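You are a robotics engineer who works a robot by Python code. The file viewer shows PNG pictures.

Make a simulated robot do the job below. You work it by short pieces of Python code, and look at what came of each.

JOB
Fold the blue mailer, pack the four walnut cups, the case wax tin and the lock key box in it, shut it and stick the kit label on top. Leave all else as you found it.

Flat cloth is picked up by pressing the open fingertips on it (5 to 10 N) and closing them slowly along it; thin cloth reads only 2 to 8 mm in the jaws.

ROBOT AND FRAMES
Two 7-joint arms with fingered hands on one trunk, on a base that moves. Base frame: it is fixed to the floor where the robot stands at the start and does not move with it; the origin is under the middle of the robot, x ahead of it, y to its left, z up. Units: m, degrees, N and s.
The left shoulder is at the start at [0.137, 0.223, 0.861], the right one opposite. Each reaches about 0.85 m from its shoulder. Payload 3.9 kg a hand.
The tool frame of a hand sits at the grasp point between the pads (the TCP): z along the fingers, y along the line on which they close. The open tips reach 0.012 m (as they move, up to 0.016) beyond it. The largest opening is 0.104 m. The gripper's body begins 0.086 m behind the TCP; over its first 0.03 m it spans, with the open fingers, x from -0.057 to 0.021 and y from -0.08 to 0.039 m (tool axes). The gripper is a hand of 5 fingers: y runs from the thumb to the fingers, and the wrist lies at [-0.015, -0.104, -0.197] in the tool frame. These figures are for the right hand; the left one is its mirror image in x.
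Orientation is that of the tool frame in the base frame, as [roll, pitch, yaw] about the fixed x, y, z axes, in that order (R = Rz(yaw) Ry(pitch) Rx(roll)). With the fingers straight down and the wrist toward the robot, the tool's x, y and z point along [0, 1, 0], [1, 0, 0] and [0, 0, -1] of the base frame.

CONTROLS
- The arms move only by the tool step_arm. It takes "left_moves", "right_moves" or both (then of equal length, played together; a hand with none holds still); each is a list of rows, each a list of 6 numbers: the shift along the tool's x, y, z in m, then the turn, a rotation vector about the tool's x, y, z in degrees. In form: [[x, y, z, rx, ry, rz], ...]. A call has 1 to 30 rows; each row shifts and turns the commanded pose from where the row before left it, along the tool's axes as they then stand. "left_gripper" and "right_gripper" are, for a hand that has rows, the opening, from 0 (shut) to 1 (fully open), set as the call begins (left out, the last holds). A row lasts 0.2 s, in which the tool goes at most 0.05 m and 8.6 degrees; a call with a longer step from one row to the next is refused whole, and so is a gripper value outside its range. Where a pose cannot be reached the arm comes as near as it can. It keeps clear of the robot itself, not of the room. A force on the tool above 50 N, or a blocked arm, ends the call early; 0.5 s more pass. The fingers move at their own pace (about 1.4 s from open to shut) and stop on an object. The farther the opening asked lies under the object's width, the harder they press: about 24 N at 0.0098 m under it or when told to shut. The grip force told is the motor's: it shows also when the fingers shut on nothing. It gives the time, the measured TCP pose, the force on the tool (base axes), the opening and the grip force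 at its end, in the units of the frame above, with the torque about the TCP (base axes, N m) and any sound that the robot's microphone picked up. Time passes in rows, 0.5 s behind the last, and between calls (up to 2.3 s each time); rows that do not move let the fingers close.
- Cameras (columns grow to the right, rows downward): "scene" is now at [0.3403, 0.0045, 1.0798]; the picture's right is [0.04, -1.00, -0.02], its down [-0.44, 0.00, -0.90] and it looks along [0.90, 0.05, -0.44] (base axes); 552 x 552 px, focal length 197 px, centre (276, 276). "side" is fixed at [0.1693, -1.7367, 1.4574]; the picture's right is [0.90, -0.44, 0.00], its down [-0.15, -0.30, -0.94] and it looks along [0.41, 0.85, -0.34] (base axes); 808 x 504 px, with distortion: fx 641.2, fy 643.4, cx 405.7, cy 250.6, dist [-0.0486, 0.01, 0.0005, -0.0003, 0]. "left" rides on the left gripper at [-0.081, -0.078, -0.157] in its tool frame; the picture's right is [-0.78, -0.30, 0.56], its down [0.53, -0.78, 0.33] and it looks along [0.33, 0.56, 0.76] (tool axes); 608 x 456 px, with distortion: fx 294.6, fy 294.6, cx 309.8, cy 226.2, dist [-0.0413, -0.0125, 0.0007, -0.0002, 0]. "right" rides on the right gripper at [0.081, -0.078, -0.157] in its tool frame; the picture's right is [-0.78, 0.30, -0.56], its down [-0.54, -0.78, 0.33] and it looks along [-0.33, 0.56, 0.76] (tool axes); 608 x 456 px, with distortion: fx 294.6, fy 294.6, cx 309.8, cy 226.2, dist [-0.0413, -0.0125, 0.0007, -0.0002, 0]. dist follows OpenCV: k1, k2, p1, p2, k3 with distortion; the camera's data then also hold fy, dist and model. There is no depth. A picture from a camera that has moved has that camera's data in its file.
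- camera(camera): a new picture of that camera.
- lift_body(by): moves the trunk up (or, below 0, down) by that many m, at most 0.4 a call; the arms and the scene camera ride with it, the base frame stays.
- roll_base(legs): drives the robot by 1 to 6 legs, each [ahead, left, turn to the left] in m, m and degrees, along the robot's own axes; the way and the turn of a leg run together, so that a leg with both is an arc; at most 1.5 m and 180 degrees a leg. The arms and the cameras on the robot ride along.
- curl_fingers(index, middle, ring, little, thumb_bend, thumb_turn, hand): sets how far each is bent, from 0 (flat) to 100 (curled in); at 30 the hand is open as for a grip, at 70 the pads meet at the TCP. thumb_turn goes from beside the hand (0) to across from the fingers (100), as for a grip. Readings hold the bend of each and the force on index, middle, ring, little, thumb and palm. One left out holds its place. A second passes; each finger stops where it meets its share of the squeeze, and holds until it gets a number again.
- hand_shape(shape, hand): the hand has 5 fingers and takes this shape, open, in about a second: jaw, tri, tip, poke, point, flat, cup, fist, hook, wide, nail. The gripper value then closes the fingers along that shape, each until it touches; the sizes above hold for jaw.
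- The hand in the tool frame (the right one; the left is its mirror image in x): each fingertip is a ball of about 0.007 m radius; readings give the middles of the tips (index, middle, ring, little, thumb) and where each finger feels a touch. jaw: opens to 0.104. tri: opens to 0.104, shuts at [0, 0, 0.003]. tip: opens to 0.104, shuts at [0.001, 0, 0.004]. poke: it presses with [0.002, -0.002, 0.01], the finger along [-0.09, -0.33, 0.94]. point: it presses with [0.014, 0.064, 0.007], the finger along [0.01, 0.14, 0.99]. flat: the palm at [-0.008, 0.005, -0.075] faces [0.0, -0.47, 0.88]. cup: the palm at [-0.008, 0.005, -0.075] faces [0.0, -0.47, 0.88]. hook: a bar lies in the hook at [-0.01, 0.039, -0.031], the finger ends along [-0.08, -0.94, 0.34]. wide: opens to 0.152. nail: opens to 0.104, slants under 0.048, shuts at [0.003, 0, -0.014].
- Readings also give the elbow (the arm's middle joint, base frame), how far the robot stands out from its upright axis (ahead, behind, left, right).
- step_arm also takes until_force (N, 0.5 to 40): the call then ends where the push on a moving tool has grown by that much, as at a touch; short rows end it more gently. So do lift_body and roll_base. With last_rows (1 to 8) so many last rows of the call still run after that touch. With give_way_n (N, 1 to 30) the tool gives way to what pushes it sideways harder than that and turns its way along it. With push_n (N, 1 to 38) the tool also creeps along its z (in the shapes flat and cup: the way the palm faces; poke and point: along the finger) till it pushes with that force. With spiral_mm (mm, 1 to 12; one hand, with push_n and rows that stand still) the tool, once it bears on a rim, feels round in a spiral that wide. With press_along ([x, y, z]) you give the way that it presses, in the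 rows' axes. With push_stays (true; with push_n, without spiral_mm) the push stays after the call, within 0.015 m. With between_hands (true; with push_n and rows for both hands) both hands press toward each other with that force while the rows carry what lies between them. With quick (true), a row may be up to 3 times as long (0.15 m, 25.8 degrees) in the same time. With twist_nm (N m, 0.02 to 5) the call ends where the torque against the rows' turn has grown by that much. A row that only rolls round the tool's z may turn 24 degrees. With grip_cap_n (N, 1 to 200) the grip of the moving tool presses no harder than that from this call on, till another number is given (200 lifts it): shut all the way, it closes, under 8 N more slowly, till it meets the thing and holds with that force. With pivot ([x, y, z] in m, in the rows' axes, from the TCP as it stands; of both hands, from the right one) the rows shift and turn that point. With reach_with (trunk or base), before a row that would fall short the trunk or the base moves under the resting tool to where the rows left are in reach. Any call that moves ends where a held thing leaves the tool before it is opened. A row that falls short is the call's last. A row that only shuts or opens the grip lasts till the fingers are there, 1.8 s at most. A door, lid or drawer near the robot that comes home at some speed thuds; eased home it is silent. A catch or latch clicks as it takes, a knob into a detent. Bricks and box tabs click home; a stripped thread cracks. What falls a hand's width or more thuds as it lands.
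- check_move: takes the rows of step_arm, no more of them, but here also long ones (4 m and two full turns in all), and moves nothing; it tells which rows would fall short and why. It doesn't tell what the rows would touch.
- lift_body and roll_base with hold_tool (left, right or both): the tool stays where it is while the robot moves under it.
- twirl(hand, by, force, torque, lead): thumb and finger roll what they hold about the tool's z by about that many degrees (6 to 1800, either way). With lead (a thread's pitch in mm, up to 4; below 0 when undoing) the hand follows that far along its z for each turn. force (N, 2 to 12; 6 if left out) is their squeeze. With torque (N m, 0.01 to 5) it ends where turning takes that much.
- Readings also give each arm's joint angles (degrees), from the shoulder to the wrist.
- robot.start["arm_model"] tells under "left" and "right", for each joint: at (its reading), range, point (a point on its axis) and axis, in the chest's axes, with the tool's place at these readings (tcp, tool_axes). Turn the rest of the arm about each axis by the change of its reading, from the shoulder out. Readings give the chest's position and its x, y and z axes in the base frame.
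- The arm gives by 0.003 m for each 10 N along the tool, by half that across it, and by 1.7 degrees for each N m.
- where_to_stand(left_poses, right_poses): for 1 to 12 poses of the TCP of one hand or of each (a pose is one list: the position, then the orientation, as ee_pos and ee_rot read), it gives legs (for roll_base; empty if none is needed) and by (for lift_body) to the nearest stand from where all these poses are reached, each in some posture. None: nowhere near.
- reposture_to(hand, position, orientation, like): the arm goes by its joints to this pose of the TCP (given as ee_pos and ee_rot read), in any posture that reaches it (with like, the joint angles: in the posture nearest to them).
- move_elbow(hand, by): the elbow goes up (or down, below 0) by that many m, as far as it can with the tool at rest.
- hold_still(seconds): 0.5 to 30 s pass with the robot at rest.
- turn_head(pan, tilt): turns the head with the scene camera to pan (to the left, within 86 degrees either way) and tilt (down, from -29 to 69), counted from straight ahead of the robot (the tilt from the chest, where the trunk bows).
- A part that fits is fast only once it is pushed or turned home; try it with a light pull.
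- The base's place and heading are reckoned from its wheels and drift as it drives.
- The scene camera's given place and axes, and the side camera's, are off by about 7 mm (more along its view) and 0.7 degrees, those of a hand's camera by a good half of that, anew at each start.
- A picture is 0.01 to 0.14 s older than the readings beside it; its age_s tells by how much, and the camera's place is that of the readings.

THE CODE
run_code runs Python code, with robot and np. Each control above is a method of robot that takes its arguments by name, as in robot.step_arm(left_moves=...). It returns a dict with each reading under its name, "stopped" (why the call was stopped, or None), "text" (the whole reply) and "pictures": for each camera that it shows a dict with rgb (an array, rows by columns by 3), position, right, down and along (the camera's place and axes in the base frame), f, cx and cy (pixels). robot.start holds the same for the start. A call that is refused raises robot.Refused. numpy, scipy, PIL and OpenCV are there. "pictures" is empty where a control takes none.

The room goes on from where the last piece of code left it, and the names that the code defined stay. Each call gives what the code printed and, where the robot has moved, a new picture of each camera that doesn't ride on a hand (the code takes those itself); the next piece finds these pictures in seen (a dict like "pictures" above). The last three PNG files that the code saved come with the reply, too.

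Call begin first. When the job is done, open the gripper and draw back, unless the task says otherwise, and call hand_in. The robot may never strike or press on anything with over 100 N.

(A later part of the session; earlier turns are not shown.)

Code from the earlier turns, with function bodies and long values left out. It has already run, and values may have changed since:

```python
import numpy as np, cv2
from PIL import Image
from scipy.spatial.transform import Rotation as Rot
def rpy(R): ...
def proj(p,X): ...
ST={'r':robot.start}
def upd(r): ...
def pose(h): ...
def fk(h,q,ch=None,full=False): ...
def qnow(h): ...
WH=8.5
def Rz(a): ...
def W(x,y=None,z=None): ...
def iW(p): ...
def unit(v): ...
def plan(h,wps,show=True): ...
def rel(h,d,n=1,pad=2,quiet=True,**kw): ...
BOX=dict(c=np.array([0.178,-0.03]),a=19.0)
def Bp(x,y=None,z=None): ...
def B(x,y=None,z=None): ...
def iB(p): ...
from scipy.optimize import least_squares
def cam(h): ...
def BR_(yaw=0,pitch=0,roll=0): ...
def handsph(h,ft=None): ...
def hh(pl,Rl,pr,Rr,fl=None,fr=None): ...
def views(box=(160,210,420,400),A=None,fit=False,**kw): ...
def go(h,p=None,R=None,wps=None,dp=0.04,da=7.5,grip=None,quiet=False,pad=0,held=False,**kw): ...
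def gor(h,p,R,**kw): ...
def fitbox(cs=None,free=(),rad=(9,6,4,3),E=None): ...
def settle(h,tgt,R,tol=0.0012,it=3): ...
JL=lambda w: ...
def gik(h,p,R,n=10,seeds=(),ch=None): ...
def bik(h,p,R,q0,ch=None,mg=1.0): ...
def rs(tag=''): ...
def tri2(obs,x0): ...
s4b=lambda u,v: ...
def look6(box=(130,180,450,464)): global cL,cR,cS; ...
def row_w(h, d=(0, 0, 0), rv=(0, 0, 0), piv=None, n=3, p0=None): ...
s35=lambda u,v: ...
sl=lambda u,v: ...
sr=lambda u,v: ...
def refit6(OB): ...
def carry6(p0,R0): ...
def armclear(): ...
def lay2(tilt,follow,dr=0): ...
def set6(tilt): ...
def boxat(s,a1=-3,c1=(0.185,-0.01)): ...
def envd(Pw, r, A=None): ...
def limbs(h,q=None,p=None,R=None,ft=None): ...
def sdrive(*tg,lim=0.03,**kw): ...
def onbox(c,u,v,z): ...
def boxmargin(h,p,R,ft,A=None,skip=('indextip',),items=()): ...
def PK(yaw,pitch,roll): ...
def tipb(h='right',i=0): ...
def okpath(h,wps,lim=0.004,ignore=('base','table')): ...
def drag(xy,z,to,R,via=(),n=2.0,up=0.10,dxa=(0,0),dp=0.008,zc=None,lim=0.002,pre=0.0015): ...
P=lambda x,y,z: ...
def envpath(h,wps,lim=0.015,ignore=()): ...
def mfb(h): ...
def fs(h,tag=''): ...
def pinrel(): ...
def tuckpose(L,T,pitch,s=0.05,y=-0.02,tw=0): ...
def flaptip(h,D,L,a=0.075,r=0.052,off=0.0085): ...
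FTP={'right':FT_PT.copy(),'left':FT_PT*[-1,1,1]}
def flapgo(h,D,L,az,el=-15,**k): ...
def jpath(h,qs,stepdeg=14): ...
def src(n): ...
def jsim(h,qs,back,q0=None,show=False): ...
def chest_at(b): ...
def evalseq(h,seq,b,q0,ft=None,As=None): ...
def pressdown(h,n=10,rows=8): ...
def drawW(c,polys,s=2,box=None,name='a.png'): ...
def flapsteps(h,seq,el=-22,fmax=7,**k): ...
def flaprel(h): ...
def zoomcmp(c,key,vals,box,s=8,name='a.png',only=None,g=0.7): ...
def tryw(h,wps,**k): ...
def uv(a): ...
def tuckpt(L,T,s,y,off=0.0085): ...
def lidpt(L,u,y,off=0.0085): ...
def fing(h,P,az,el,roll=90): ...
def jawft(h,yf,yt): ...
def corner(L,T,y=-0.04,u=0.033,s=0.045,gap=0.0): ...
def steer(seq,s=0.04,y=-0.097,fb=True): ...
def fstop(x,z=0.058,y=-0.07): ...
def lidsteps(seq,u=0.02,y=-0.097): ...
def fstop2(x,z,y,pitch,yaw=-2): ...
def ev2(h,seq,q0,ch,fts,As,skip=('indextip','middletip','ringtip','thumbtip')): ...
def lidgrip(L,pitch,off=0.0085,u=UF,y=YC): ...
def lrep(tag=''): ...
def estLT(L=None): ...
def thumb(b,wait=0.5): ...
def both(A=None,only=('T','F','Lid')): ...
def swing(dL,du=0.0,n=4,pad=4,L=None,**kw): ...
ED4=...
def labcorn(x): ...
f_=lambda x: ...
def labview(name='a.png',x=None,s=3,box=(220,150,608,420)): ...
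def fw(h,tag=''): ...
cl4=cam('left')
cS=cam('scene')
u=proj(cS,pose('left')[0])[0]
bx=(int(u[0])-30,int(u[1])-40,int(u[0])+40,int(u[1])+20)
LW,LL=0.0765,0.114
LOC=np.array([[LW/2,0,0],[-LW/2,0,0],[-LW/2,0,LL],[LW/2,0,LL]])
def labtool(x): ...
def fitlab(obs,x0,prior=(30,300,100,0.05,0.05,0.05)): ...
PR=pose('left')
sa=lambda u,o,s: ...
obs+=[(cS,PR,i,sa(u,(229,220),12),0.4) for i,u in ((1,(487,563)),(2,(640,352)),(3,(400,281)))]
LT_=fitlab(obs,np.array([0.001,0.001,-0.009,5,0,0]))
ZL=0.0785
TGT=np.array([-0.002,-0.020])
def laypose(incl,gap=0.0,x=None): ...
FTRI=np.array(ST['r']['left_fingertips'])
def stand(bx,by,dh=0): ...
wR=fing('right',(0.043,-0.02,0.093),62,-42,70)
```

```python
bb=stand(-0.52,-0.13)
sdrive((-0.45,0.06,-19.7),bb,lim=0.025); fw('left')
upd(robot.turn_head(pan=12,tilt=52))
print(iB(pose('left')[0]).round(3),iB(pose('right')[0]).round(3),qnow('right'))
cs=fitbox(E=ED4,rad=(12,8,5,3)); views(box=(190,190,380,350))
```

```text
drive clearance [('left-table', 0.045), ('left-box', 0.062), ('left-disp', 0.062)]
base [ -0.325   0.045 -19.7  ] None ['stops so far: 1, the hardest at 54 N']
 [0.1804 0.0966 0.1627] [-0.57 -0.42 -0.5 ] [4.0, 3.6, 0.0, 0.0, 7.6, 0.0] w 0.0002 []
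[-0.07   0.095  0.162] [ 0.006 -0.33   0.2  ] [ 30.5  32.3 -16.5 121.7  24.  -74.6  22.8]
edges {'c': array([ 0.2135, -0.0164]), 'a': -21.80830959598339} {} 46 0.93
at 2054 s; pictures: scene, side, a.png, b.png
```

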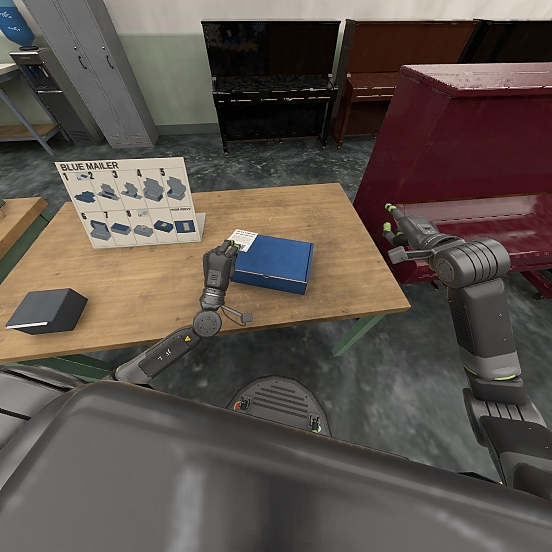

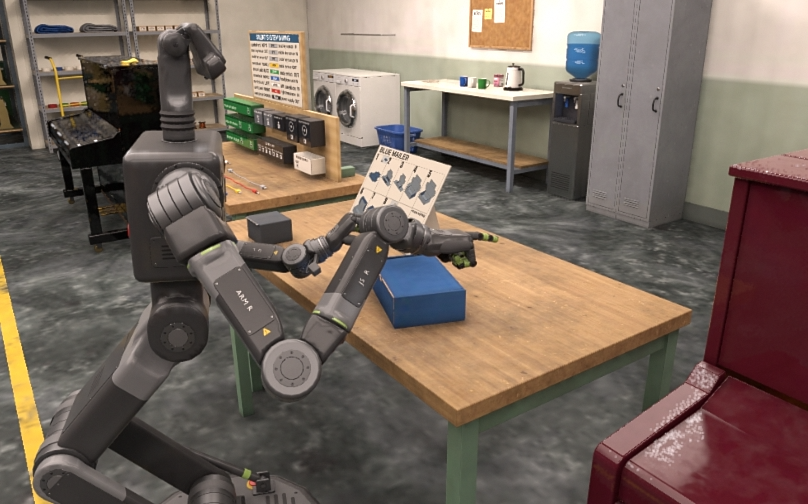

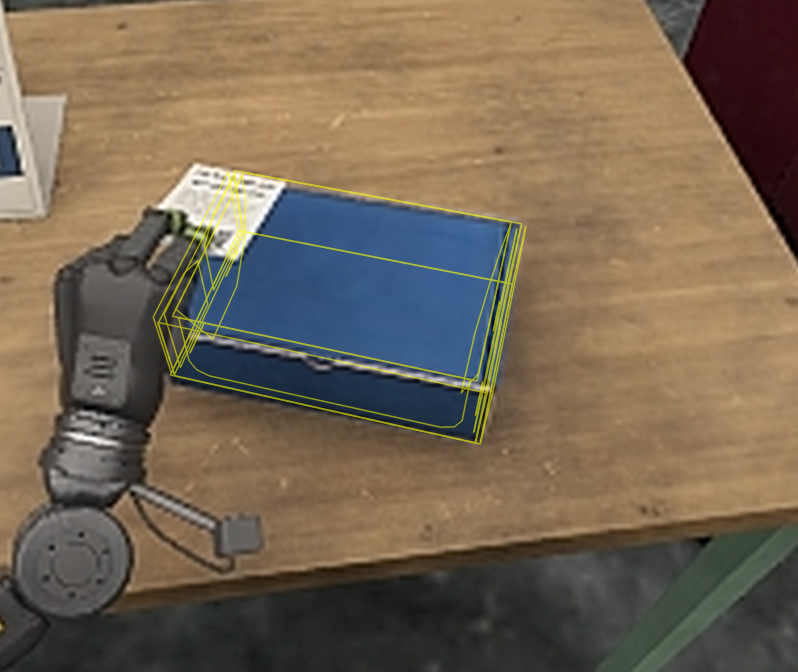

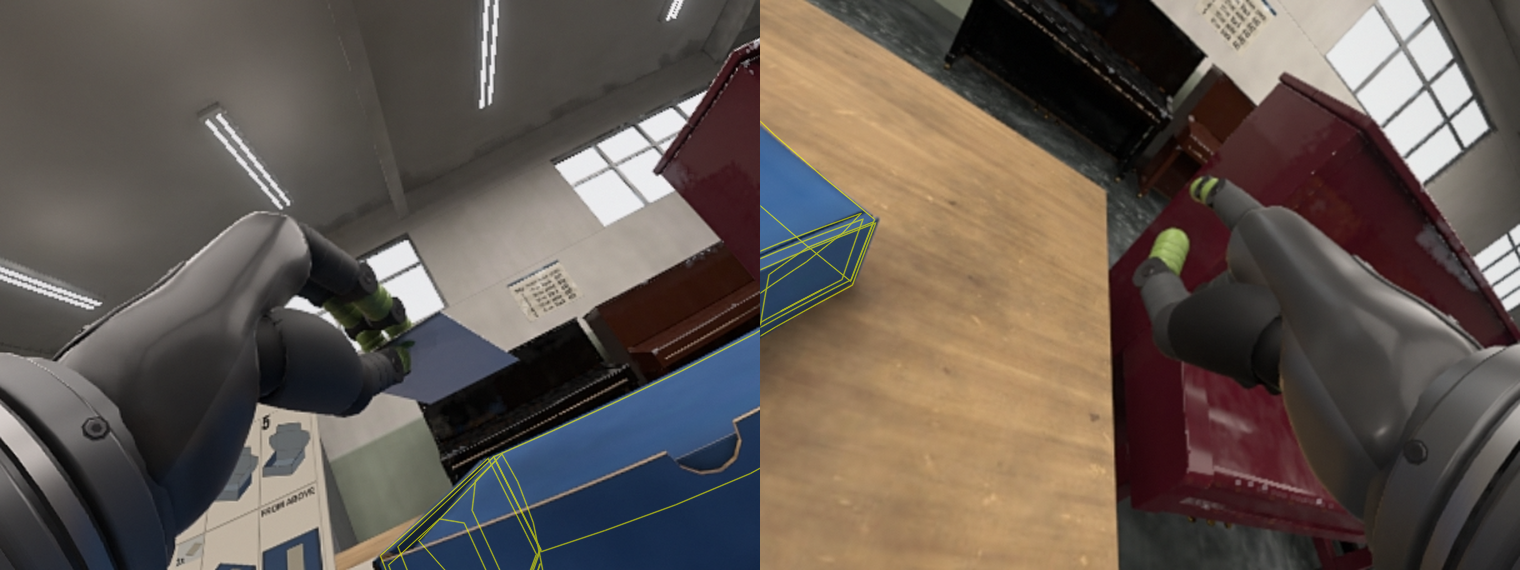

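```python
BOX.update(c=np.array([0.209,-0.016]),a=-19.7)
pl,Rl=laypose(20); res=[]
for az in (62,75,90):
  for el in (-35,-50,-62):
    for roll in (20,45,70):
        p,R=fing('right',(0.041,-0.02,0.088),az,el,roll); d=hh(pl,Rl,p,R,FTRI,FTP['right']); bm=boxmargin('right',p,R,FTP['right'],skip=('indextip','index'))
        q,e=bik('right',p,R,[52,18,-57,90,63,-62,59],mg=6)
        if e<1e-3 and d[0]>=18 and bm[0]>0.012: print(az,el,roll,d,round(float(bm[0]),3),bm[1],q.round())
```

```text
62 -50 20 (28, 'indextip', 'thumb') 0.014 Lid-middle [ 63.  19. -66.  83.  66. -67.  13.]
62 -62 20 (25, 'indextip', 'thumb') 0.029 Lid-middle [ 71.  13. -69.  75.  68. -79.  14.]
75 -50 20 (43, 'indextip', 'thumbtip') 0.014 Lid-middle [ 66.  17. -65.  72.  77. -68. -10.]
75 -50 45 (26, 'indextip', 'thumb') 0.015 Lid-ring [ 63.  17. -61.  76.  76. -72.  16.]
75 -62 20 (40, 'indextip', 'thumbtip') 0.029 Lid-middle [ 72.  11. -68.  66.  74. -80.  -6.]
75 -62 45 (24, 'indextip', 'thumb') 0.031 Lid-middle [ 71.  12. -68.  70.  77. -80.  21.]
75 -62 70 (20, 'indextip', 'thumb') 0.035 Lid-ring [ 72.  12. -70.  73.  80. -78.  48.]
90 -50 20 (58, 'indextip', 'thumbtip') 0.014 Lid-middle [ 70.  10. -65.  53.  87. -74. -36.]
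90 -50 45 (43, 'indextip', 'thumbtip') 0.014 Lid-ring [ 68.  12. -63.  59.  87. -77.  -9.]
90 -50 70 (32, 'indextip', 'thumbtip') 0.019 Lid-little [ 67.  13. -62.  64.  89. -78.  18.]
90 -62 20 (54, 'indextip', 'thumbtip') 0.029 Lid-middle [ 74.   5. -65.  51.  78. -83. -30.]
90 -62 45 (39, 'indextip', 'thumbtip') 0.03 Lid-middle [ 74.   8. -67.  57.  82. -84.  -2.]
90 -62 70 (30, 'indextip', 'thumbtip') 0.035 Lid-ring [ 74.   9. -70.  61.  87. -83.  26.]
at 2054 s; pictures: none, as the robot has not moved
```

```python
PO=(78,-52,35)
wr=[(B(-0.02,-0.26,0.2),BR_(35,15)),fing('right',(0.04,-0.13,0.15),*PO)]
plan('right',wr); envpath('right',wr,lim=0.02)
go('right',wps=wr,dp=0.025,da=6,quiet=True,pad=2); print(qnow('right'))
cs=[cam('scene'),cam('left'),cam('right')]
Image.fromarray(cs[2]['rgb']).resize((1216,912),Image.BICUBIC).save('a.png')
Image.fromarray(cs[0]['rgb']).crop((220,220,330,305)).resize((1100,850),Image.BICUBIC).save('b.png')
Image.fromarray(cs[1]['rgb']).crop((280,230,608,456)).resize((984,678),Image.BICUBIC).save('c.png')
```

```text
q [ 41.  33. -23. 116.  49. -79.   7.] err 0.000 elbow [-0.261 -0.392  0.174] wrist [-0.04  -0.309  0.363]
 q [ 57.  20. -34.  80.  68. -97.  -6.] err 0.000 elbow [-0.167 -0.351  0.214] wrist [ 0.107 -0.311  0.339]
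clearance [('box', 0.061), ('table', 0.14), ('piano', 0.233)] [ 57.  20. -34.  80.  68. -97.  -6.]
[ 56.3  19.4 -33.4  80.5  67.6 -97.   -5.2]
at 2057 s; pictures: scene, side, a.png, b.png, c.png
```

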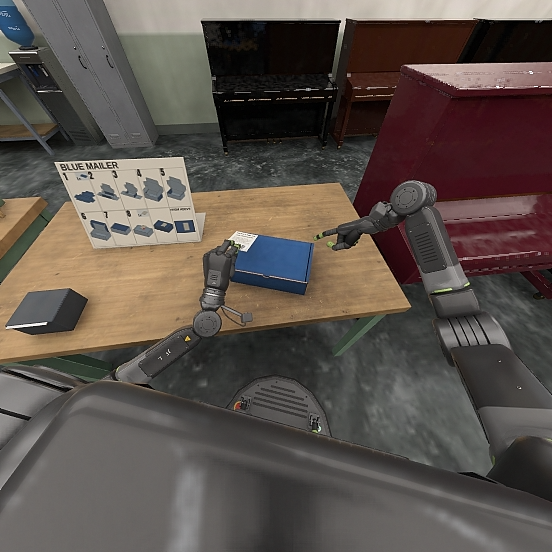

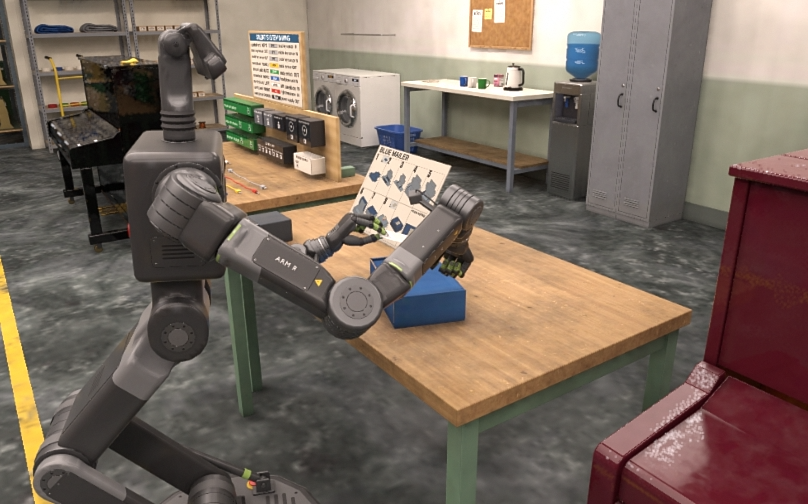

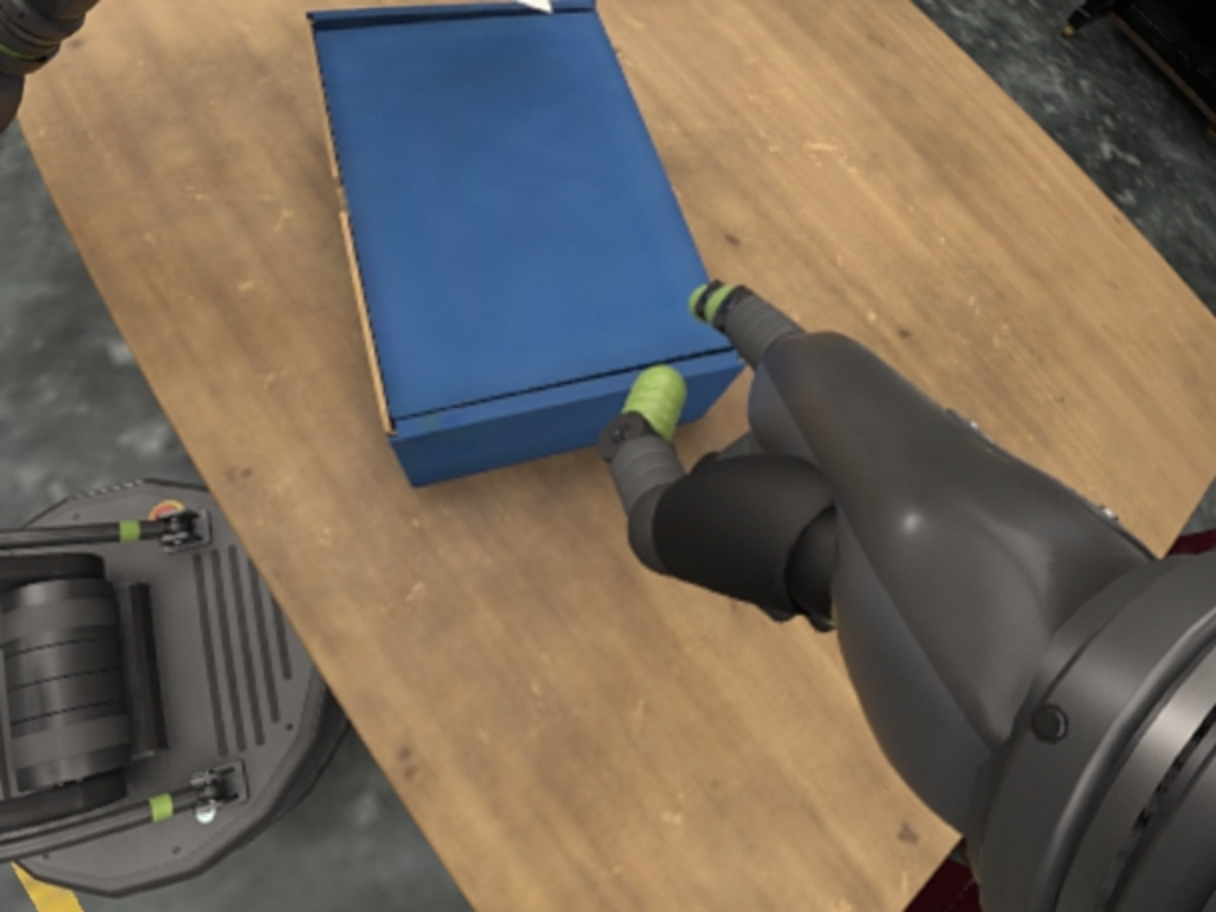

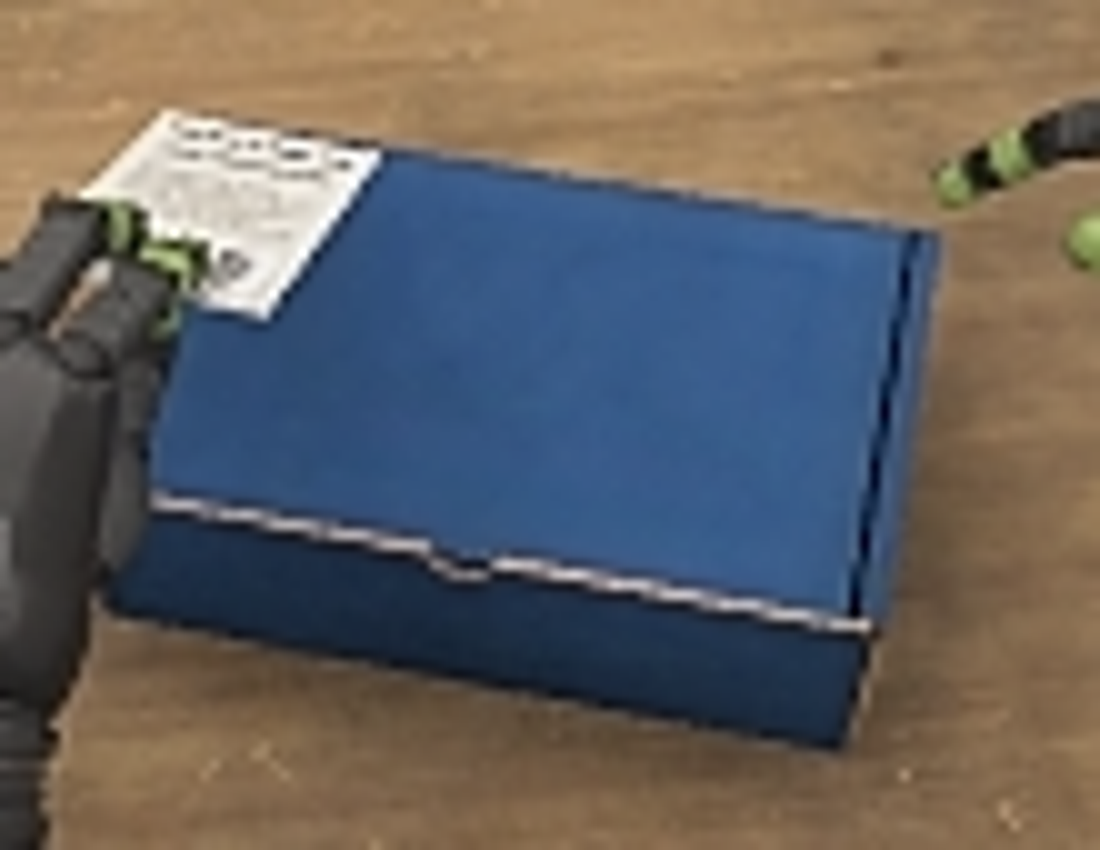

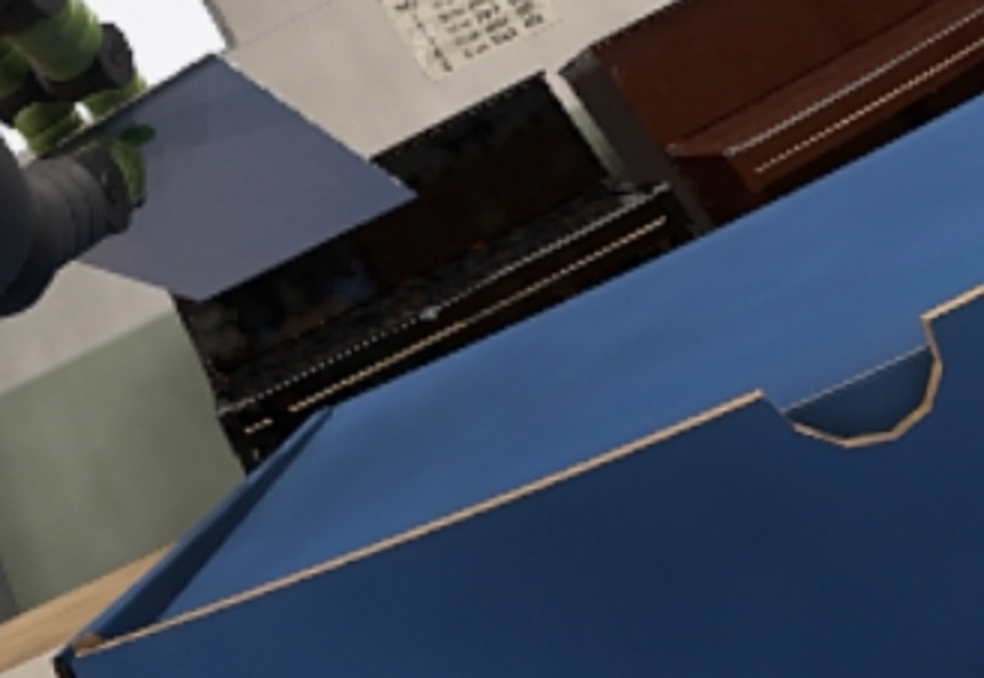

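```python
O=[(cs[2],P,sa(u,(0,0),2),1) for P,u in (((-0.086,-0.1355,0.081),(390,437)),((0.086,-0.1355,0.081),(744,362)),((-0.086,0.1355,0.081),(307,14)),((-0.087,-0.1355,0.0),(415,486)),((-0.085,0,0.078),(341,197)))]
O+=[(cs[0],P,sa(u,(220,220),10),1) for P,u in (((0.086,-0.1355,0.081),(941,231)),((-0.086,-0.1355,0.081),(884,626)),((-0.087,-0.1355,0),(845,750)),((-0.085,0,0.078),(462,556)))]
O+=[(cs[1],P,sa(u,(280,230),3),0.4) for P,u in (((-0.085,0,0.078),(840,357)),((-0.086,0.1355,0.081),(55,657)))]
def f_(x): return np.concatenate([(proj(c,W(np.r_[x[:2],0]+Rz(x[2])@np.array(P)))[0]-u)*w for c,P,u,w in O])
so=least_squares(f_,np.r_[BOX['c'],BOX['a']],x_scale=[.003,.003,1],loss='soft_l1'); print(so.x,so.fun.round(1))
BOX.update(c=so.x[:2],a=float(so.x[2]))
wl=[laypose(20,0.045),laypose(20,0.015)]
envpath('left',wl,lim=0.012)
gor('left',*wl[0],dp=0.02,da=4,quiet=True); gor('left',*wl[1],dp=0.01,quiet=True,pad=3); settle('left',*wl[1]); fw('left')
def labW(): p,R=pose('left'); return iW(p+labtool(LT_)@R.T)
print(iB(W(labW()[0])),[iB(W(x)).round(4) for x in labW()])
def tgtW(z=ZL): return np.array([Bp(TGT[0]+a*LL/2,TGT[1]+b*LW/2,z) for a,b in ((-1,1),(-1,-1),(1,-1),(1,1))])
def topW(): return np.array([Bp(a*0.086,b*0.1355,0.081) for a,b in ((-1,1),(-1,-1),(1,-1),(1,1))])
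cs=[cam('scene'),cam('left'),cam('right')]
drawW(cs[2],[labW(),tgtW(),topW()],s=2.5,box=(60,0,460,300),name='a.png'); drawW(cs[1],[labW(),tgtW(),topW()],s=2.5,box=(200,150,608,456),name='b.png')
```

```text
[  0.2089  -0.0114 -19.6599] [ 0.5  0.6  0.9  0.3  0.  -4.3 -0.5  1.5  1.2 -2.7 -0.   0.4 -0.2  0.2  0.4  1.2 -0.7 -0.3  0.7  3.1 -3.3  1.7]
clearance [('box', 0.032), ('table', 0.044), ('disp', 0.237)] [ -1.  14. -35. 111. -98. -41. 100.]
 [ 0.1586 -0.015   0.1301] [0.35 0.08 0.16] [4.1, 4.0, 0.0, 0.0, 8.1, 0.0] w 0.0002 []
[-0.0524  0.0179  0.1329] [array([-0.0524,  0.0179,  0.1329]), array([-0.0524, -0.0586,  0.1328]), array([ 0.0547, -0.0586,  0.0936]), array([0.0547, 0.0179, 0.0937])]
at 2061 s; pictures: scene, side, a.png, b.png
```

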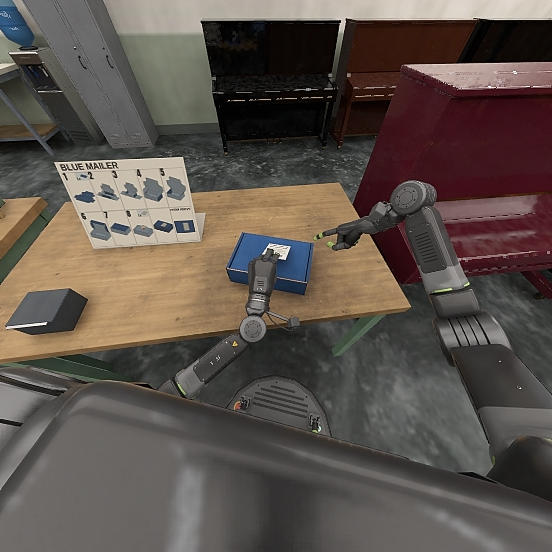

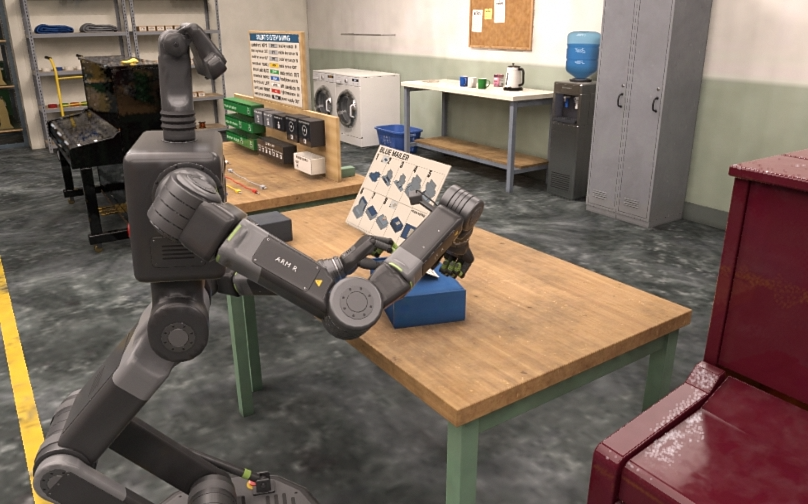

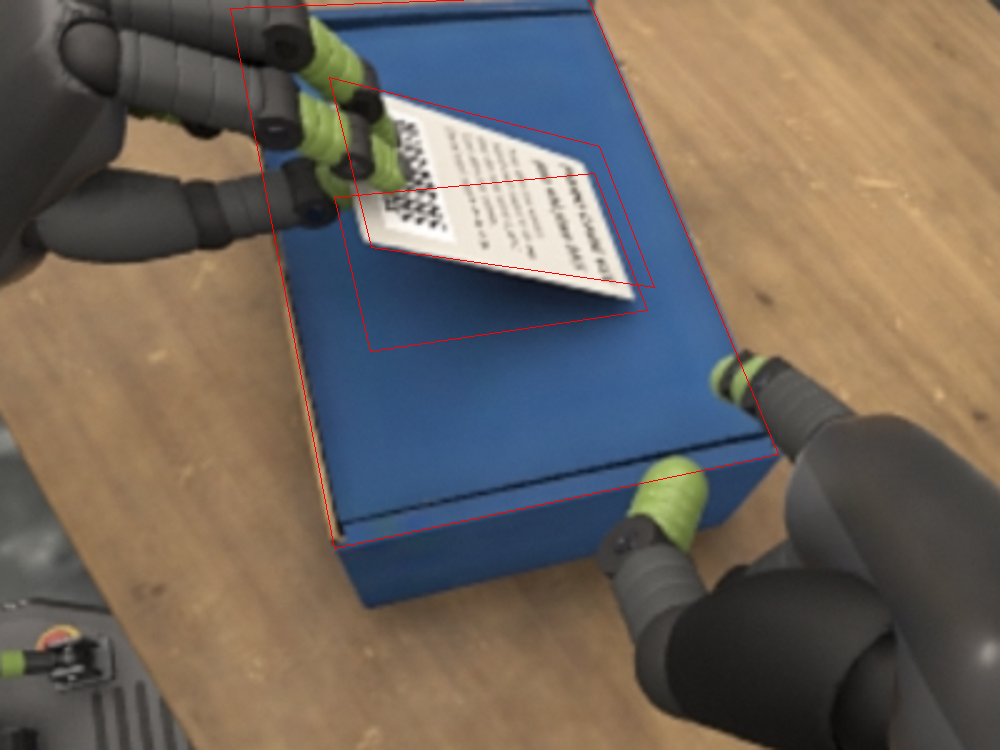

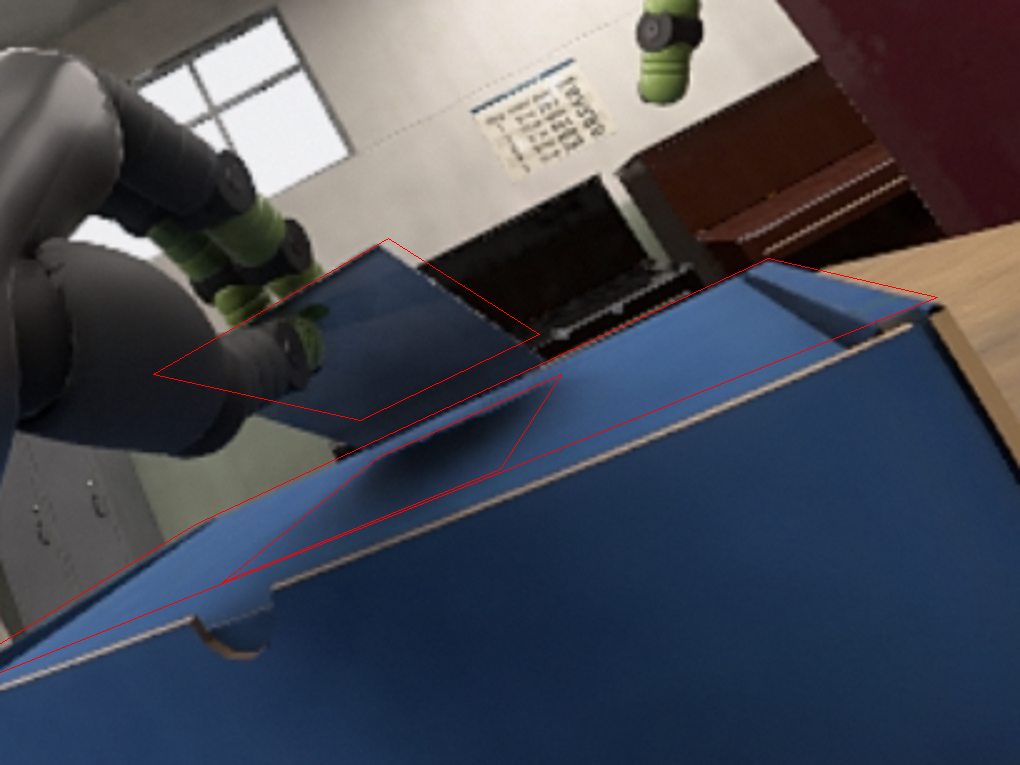

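```python
PR=pose('left')
obs=[(cs[2],PR,i,sa(u,(60,0),2.5),1) for i,u in ((1,(362,243)),(2,(635,299)),(3,(581,160)),((0,3),(400,98)))]
obs+=[(cs[1],PR,i,sa(u,(200,150),2.5),1) for i,u in ((1,(381,246)),((1,2),(535,352)),((0,3),(300,430)))]
LT_=fitlab(obs,LT_+np.array([0,0,0,6,0,0]))
print([iB(W(x)).round(4) for x in labW()])
for incl in (24,26,28):
    p,R=laypose(incl); print(incl,iB(p).round(4),rpy(BR_(0,0).T@R).round(1))
```

```text
label [ 0.0022 -0.0006 -0.0089  6.0459 -1.1221  2.6975] [ 0.1  0.7  0.2  0.1  0.8 -0.1 -0.7 -0.8 -0.6 -1.   0.3]
[array([-0.0549,  0.0199,  0.1323]), array([-0.0548, -0.0566,  0.1323]), array([ 0.0489, -0.0565,  0.085 ]), array([0.0488, 0.02  , 0.085 ])]
24 [-0.0404 -0.0219  0.1228] [-72.   -2.1  -2. ]
26 [-0.0388 -0.0219  0.1261] [-70.   -2.   -2.1]
28 [-0.0371 -0.0219  0.1293] [-68.   -2.   -2.2]
at 2061 s; pictures: none, as the robot has not moved
```

```python
w=laypose(25,0.005); gor('left',*w,dp=0.004,quiet=True,pad=2); settle('left',*w); print([iB(W(x)).round(4) for x in labW()])
w=laypose(25,-0.001); gor('left',*w,dp=0.003,quiet=True,pad=3); settle('left',*w); fw('left'); print([iB(W(x)).round(4) for x in labW()])
wr=[fing('right',(0.046,-0.05,0.125),*PO),fing('right',(0.046,-0.02,0.105),*PO)]
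print([hh(*pose('left'),*x,FTRI,FTP['right']) for x in wr]); envpath('right',wr,lim=0.01)
go('right',wps=wr,dp=0.015,quiet=True,pad=2); print(tipb('right'))
cs=[cam('scene'),cam('left'),cam('right')]
drawW(cs[2],[labW(),tgtW(),topW()],s=2.5,box=(60,0,460,300),name='a.png'); drawW(cs[1],[labW(),tgtW(),topW()],s=2.5,box=(200,150,608,456),name='b.png')
```

```text
[array([-0.0493,  0.019 ,  0.1317]), array([-0.0488, -0.0575,  0.1319]), array([ 0.0544, -0.0569,  0.0835]), array([0.0539, 0.0196, 0.0833])]
 [ 0.1646 -0.0179  0.1257] [-0.05 -0.22  0.48] [3.7, 3.8, 0.0, 0.1, 7.5, 0.1] w 0.0002 []
[array([-0.0482,  0.0192,  0.128 ]), array([-0.0483, -0.0573,  0.128 ]), array([ 0.0548, -0.0575,  0.0795]), array([0.0549, 0.019 , 0.0794])]
[(59, 'indextip', 'thumbtip'), (34, 'indextip', 'thumbtip')]
clearance [('box', 0.018), ('table', 0.095), ('piano', 0.268)] [ 57.   6. -41.  70.  60. -88.  -3.]
[ 0.0437 -0.0187  0.1024]
at 2070 s; pictures: scene, side, a.png, b.png
```

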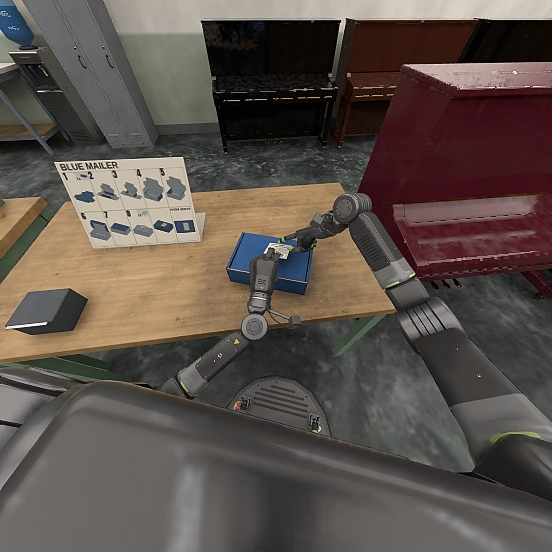

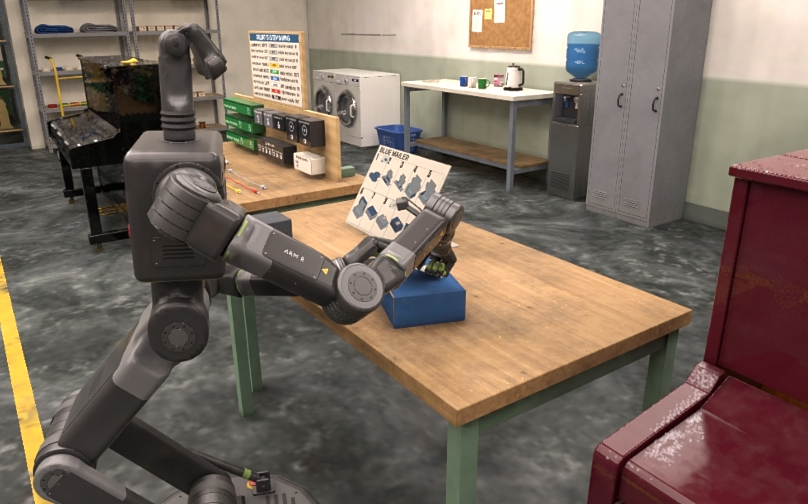

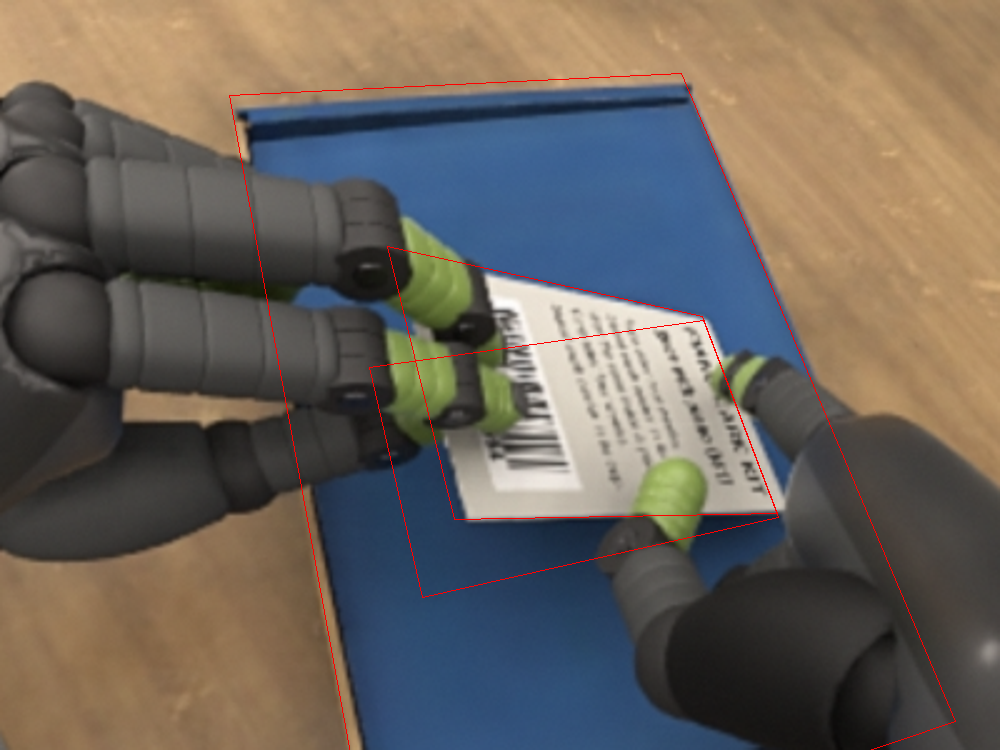

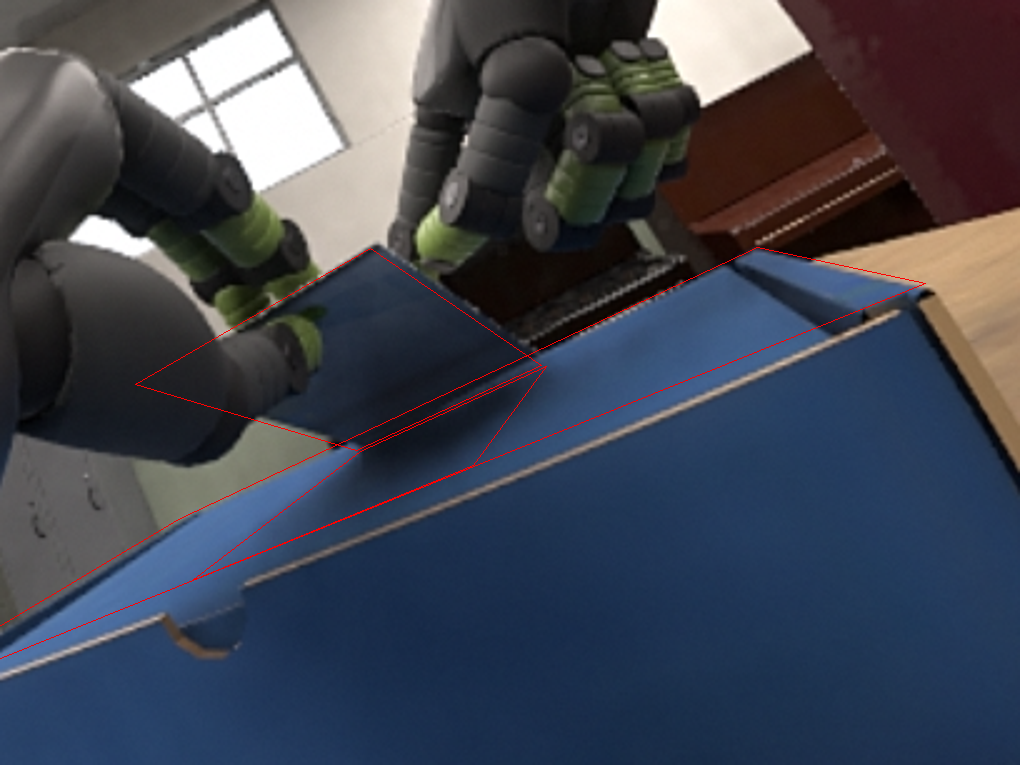

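```python
p,R=pose('left'); w=(p+Rz(WH+BOX['a'])@[-0.0055,0,-0.017],R)
print(boxmargin('left',*w,FTRI,skip=())); envpath('left',[w],lim=0.004)
gor('left',*w,dp=0.003,quiet=True,pad=3); fw('left'); print(iB(pose('left')[0]))
def dn(h):
    R=pose(h)[1]; return [float(x) for x in R.T@np.array([0,0,-1.])]
go('right',*fing('right',(0.044,-0.02,0.093),*PO),dp=0.004,quiet=True,pad=2); fs('right'); print(tipb('right'))
r=rel('right',(0,0,-0.012),n=8,pad=3,until_force=1.5); fs('right'); print(tipb('right')); fw('left')
cs=[cam('scene'),cam('left'),cam('right')]
drawW(cs[2],[tgtW(0.077),topW()],s=2.5,box=(60,0,460,300),name='a.png'); drawW(cs[1],[tgtW(0.077),topW()],s=2.5,box=(200,150,608,456),name='b.png')
```

```text
(np.float64(0.009862177675473364), 'Lid-thumb')
clearance [('box', 0.011), ('table', 0.027), ('disp', 0.295)] [  -1.   15.  -36.  108. -100.  -42.  103.]
 [ 0.1595 -0.0179  0.1081] [ 0.15 -0.04  0.16] [3.3, 4.6, 0.0, 0.0, 7.8, 0.0] w 0.0003 []
[-0.0443 -0.0227  0.1081]
 [-0.0157 -0.1026  0.0837] [ 0.45 -0.32  0.68] [0.4, 0.0, 0.1, 0.0, 0.1, 0.0] []
[ 0.0429 -0.0222  0.0918]
 [-0.0149 -0.101   0.0821] [1.06 1.34 1.9 ] [2.6, 0.1, 0.1, 0.1, 0.1, 0.0] ["stopped in row 4 (right hand): the force on the tool changed by as much as was asked; the commanded pose now lies on the row's line, as far along as the tool got"]
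[ 0.0425 -0.0221  0.0895]
 [ 0.1593 -0.0177  0.1081] [-0.72  0.61 -0.5 ] [2.5, 4.7, 0.1, 0.1, 7.5, 0.0] w 0.0009 ["stopped in row 4 (right hand): the force on the tool changed by as much as was asked; the commanded pose now lies on the row's line, as far along as the tool got"]
at 2075 s; pictures: scene, side, a.png, b.png
```

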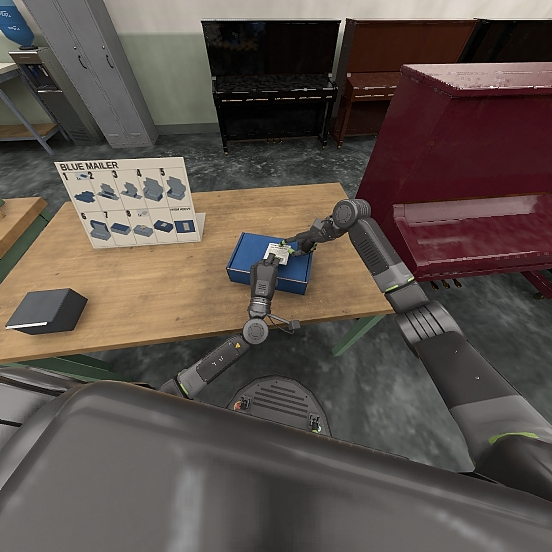

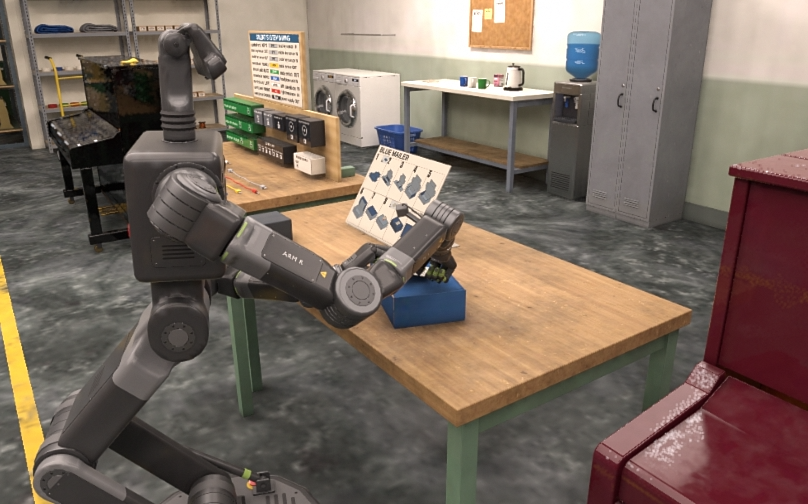

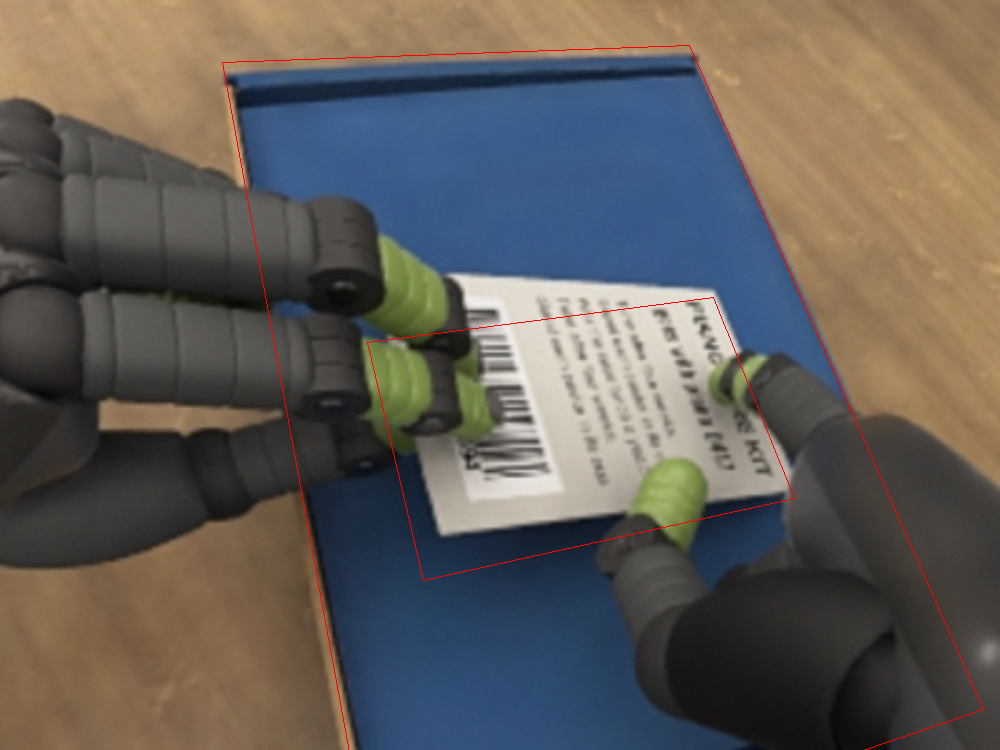

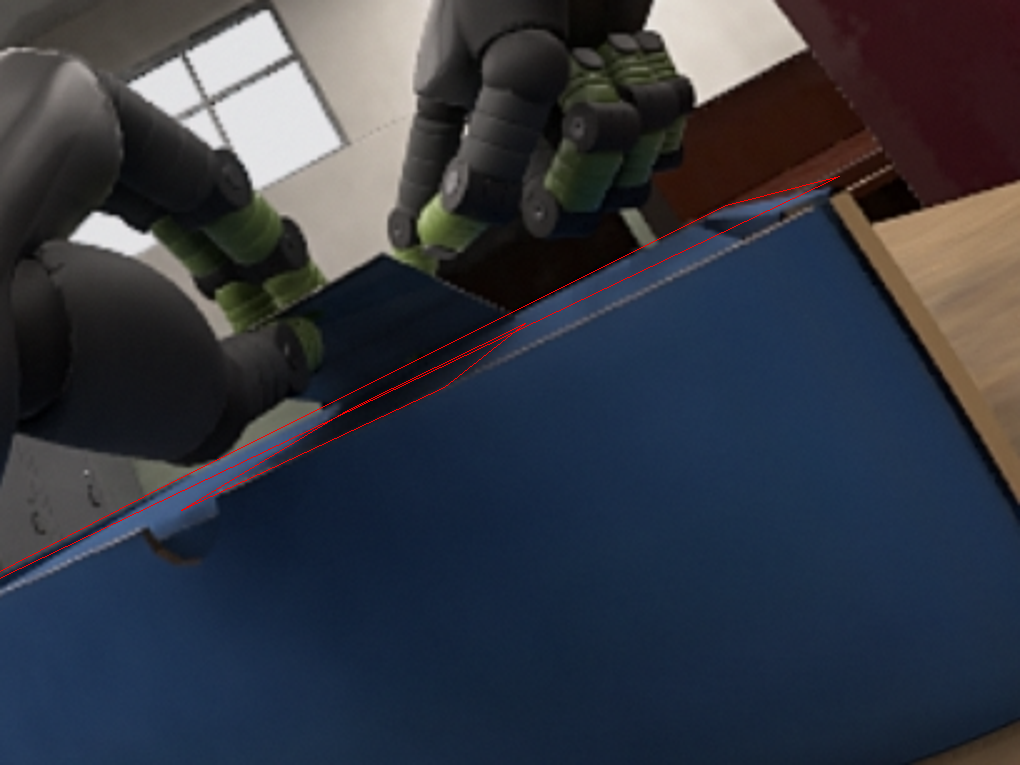

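```python
print(ST['r']['left_bend'])
pressdown('right',2.0,rows=5); print(tipb('right'))
tb=ST['r']['left_bend'][4]
upd(robot.curl_fingers(index=56,middle=56,thumb_bend=float(tb-2),hand='left')); upd(robot.hold_still(seconds=0.6)); fw('left'); print(ST['r']['left_fingertips']); fs('right')
snapA=cam('right')
p,R=pose('left'); w=(p+Rz(WH+BOX['a'])@[-0.035,0,0.003],R); envpath('left',[w],lim=0.002)
gor('left',*w,dp=0.003,quiet=True,pad=3); fw('left'); fs('right'); print(tipb('right'))
cs=[cam('scene'),cam('left'),cam('right')]
drawW(snapA,[tgtW(0.077)],s=2,box=(60,0,460,300),name='c.png')
drawW(cs[2],[tgtW(0.077),topW()],s=2.5,box=(60,0,460,300),name='a.png'); drawW(cs[1],[tgtW(0.077),topW()],s=2.5,box=(200,150,608,456),name='b.png')
```

```text
[71.0, 71.0, 100.0, 100.0, 69.0, 100.0]
press [-0.0155 -0.1018  0.0815] [ 0.25 -0.19  1.37] [0.9, 0.0, 0.0, 0.1, 0.0, 0.1] []
[ 0.044  -0.0205  0.0895]
 [ 0.1594 -0.018   0.108 ] [-0.29  0.15 -0.15] [0.0, 0.1, 0.0, 0.1, 0.1, 0.1] w 0.0181 []
[[-0.0072, 0.0205, 0.0039], [0.0098, 0.0231, 0.0029], [0.0254, -0.005, -0.0667], [0.0369, -0.0066, -0.0696], [0.0002, -0.0116, 0.0031]]
 [-0.0156 -0.1019  0.0801] [ 0.52 -0.15  2.37] [0.9, 0.0, 0.1, 0.0, 0.1, 0.1] []
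clearance [('box', 0.008), ('table', 0.036), ('disp', 0.296)] [  -6.   17.  -38.  113. -102.  -44.  102.]
 [ 0.1271 -0.0057  0.1116] [-0.07  0.22  0.1 ] [0.0, 0.1, 0.0, 0.0, 0.0, 0.0] w 0.022 []
 [-0.0153 -0.1013  0.0787] [-0.04  0.32  0.61] [2.4, 0.0, 0.1, 0.1, 0.1, 0.0] []
[ 0.0427 -0.0218  0.0858]
at 2082 s; pictures: scene, side, c.png, a.png, b.png
```

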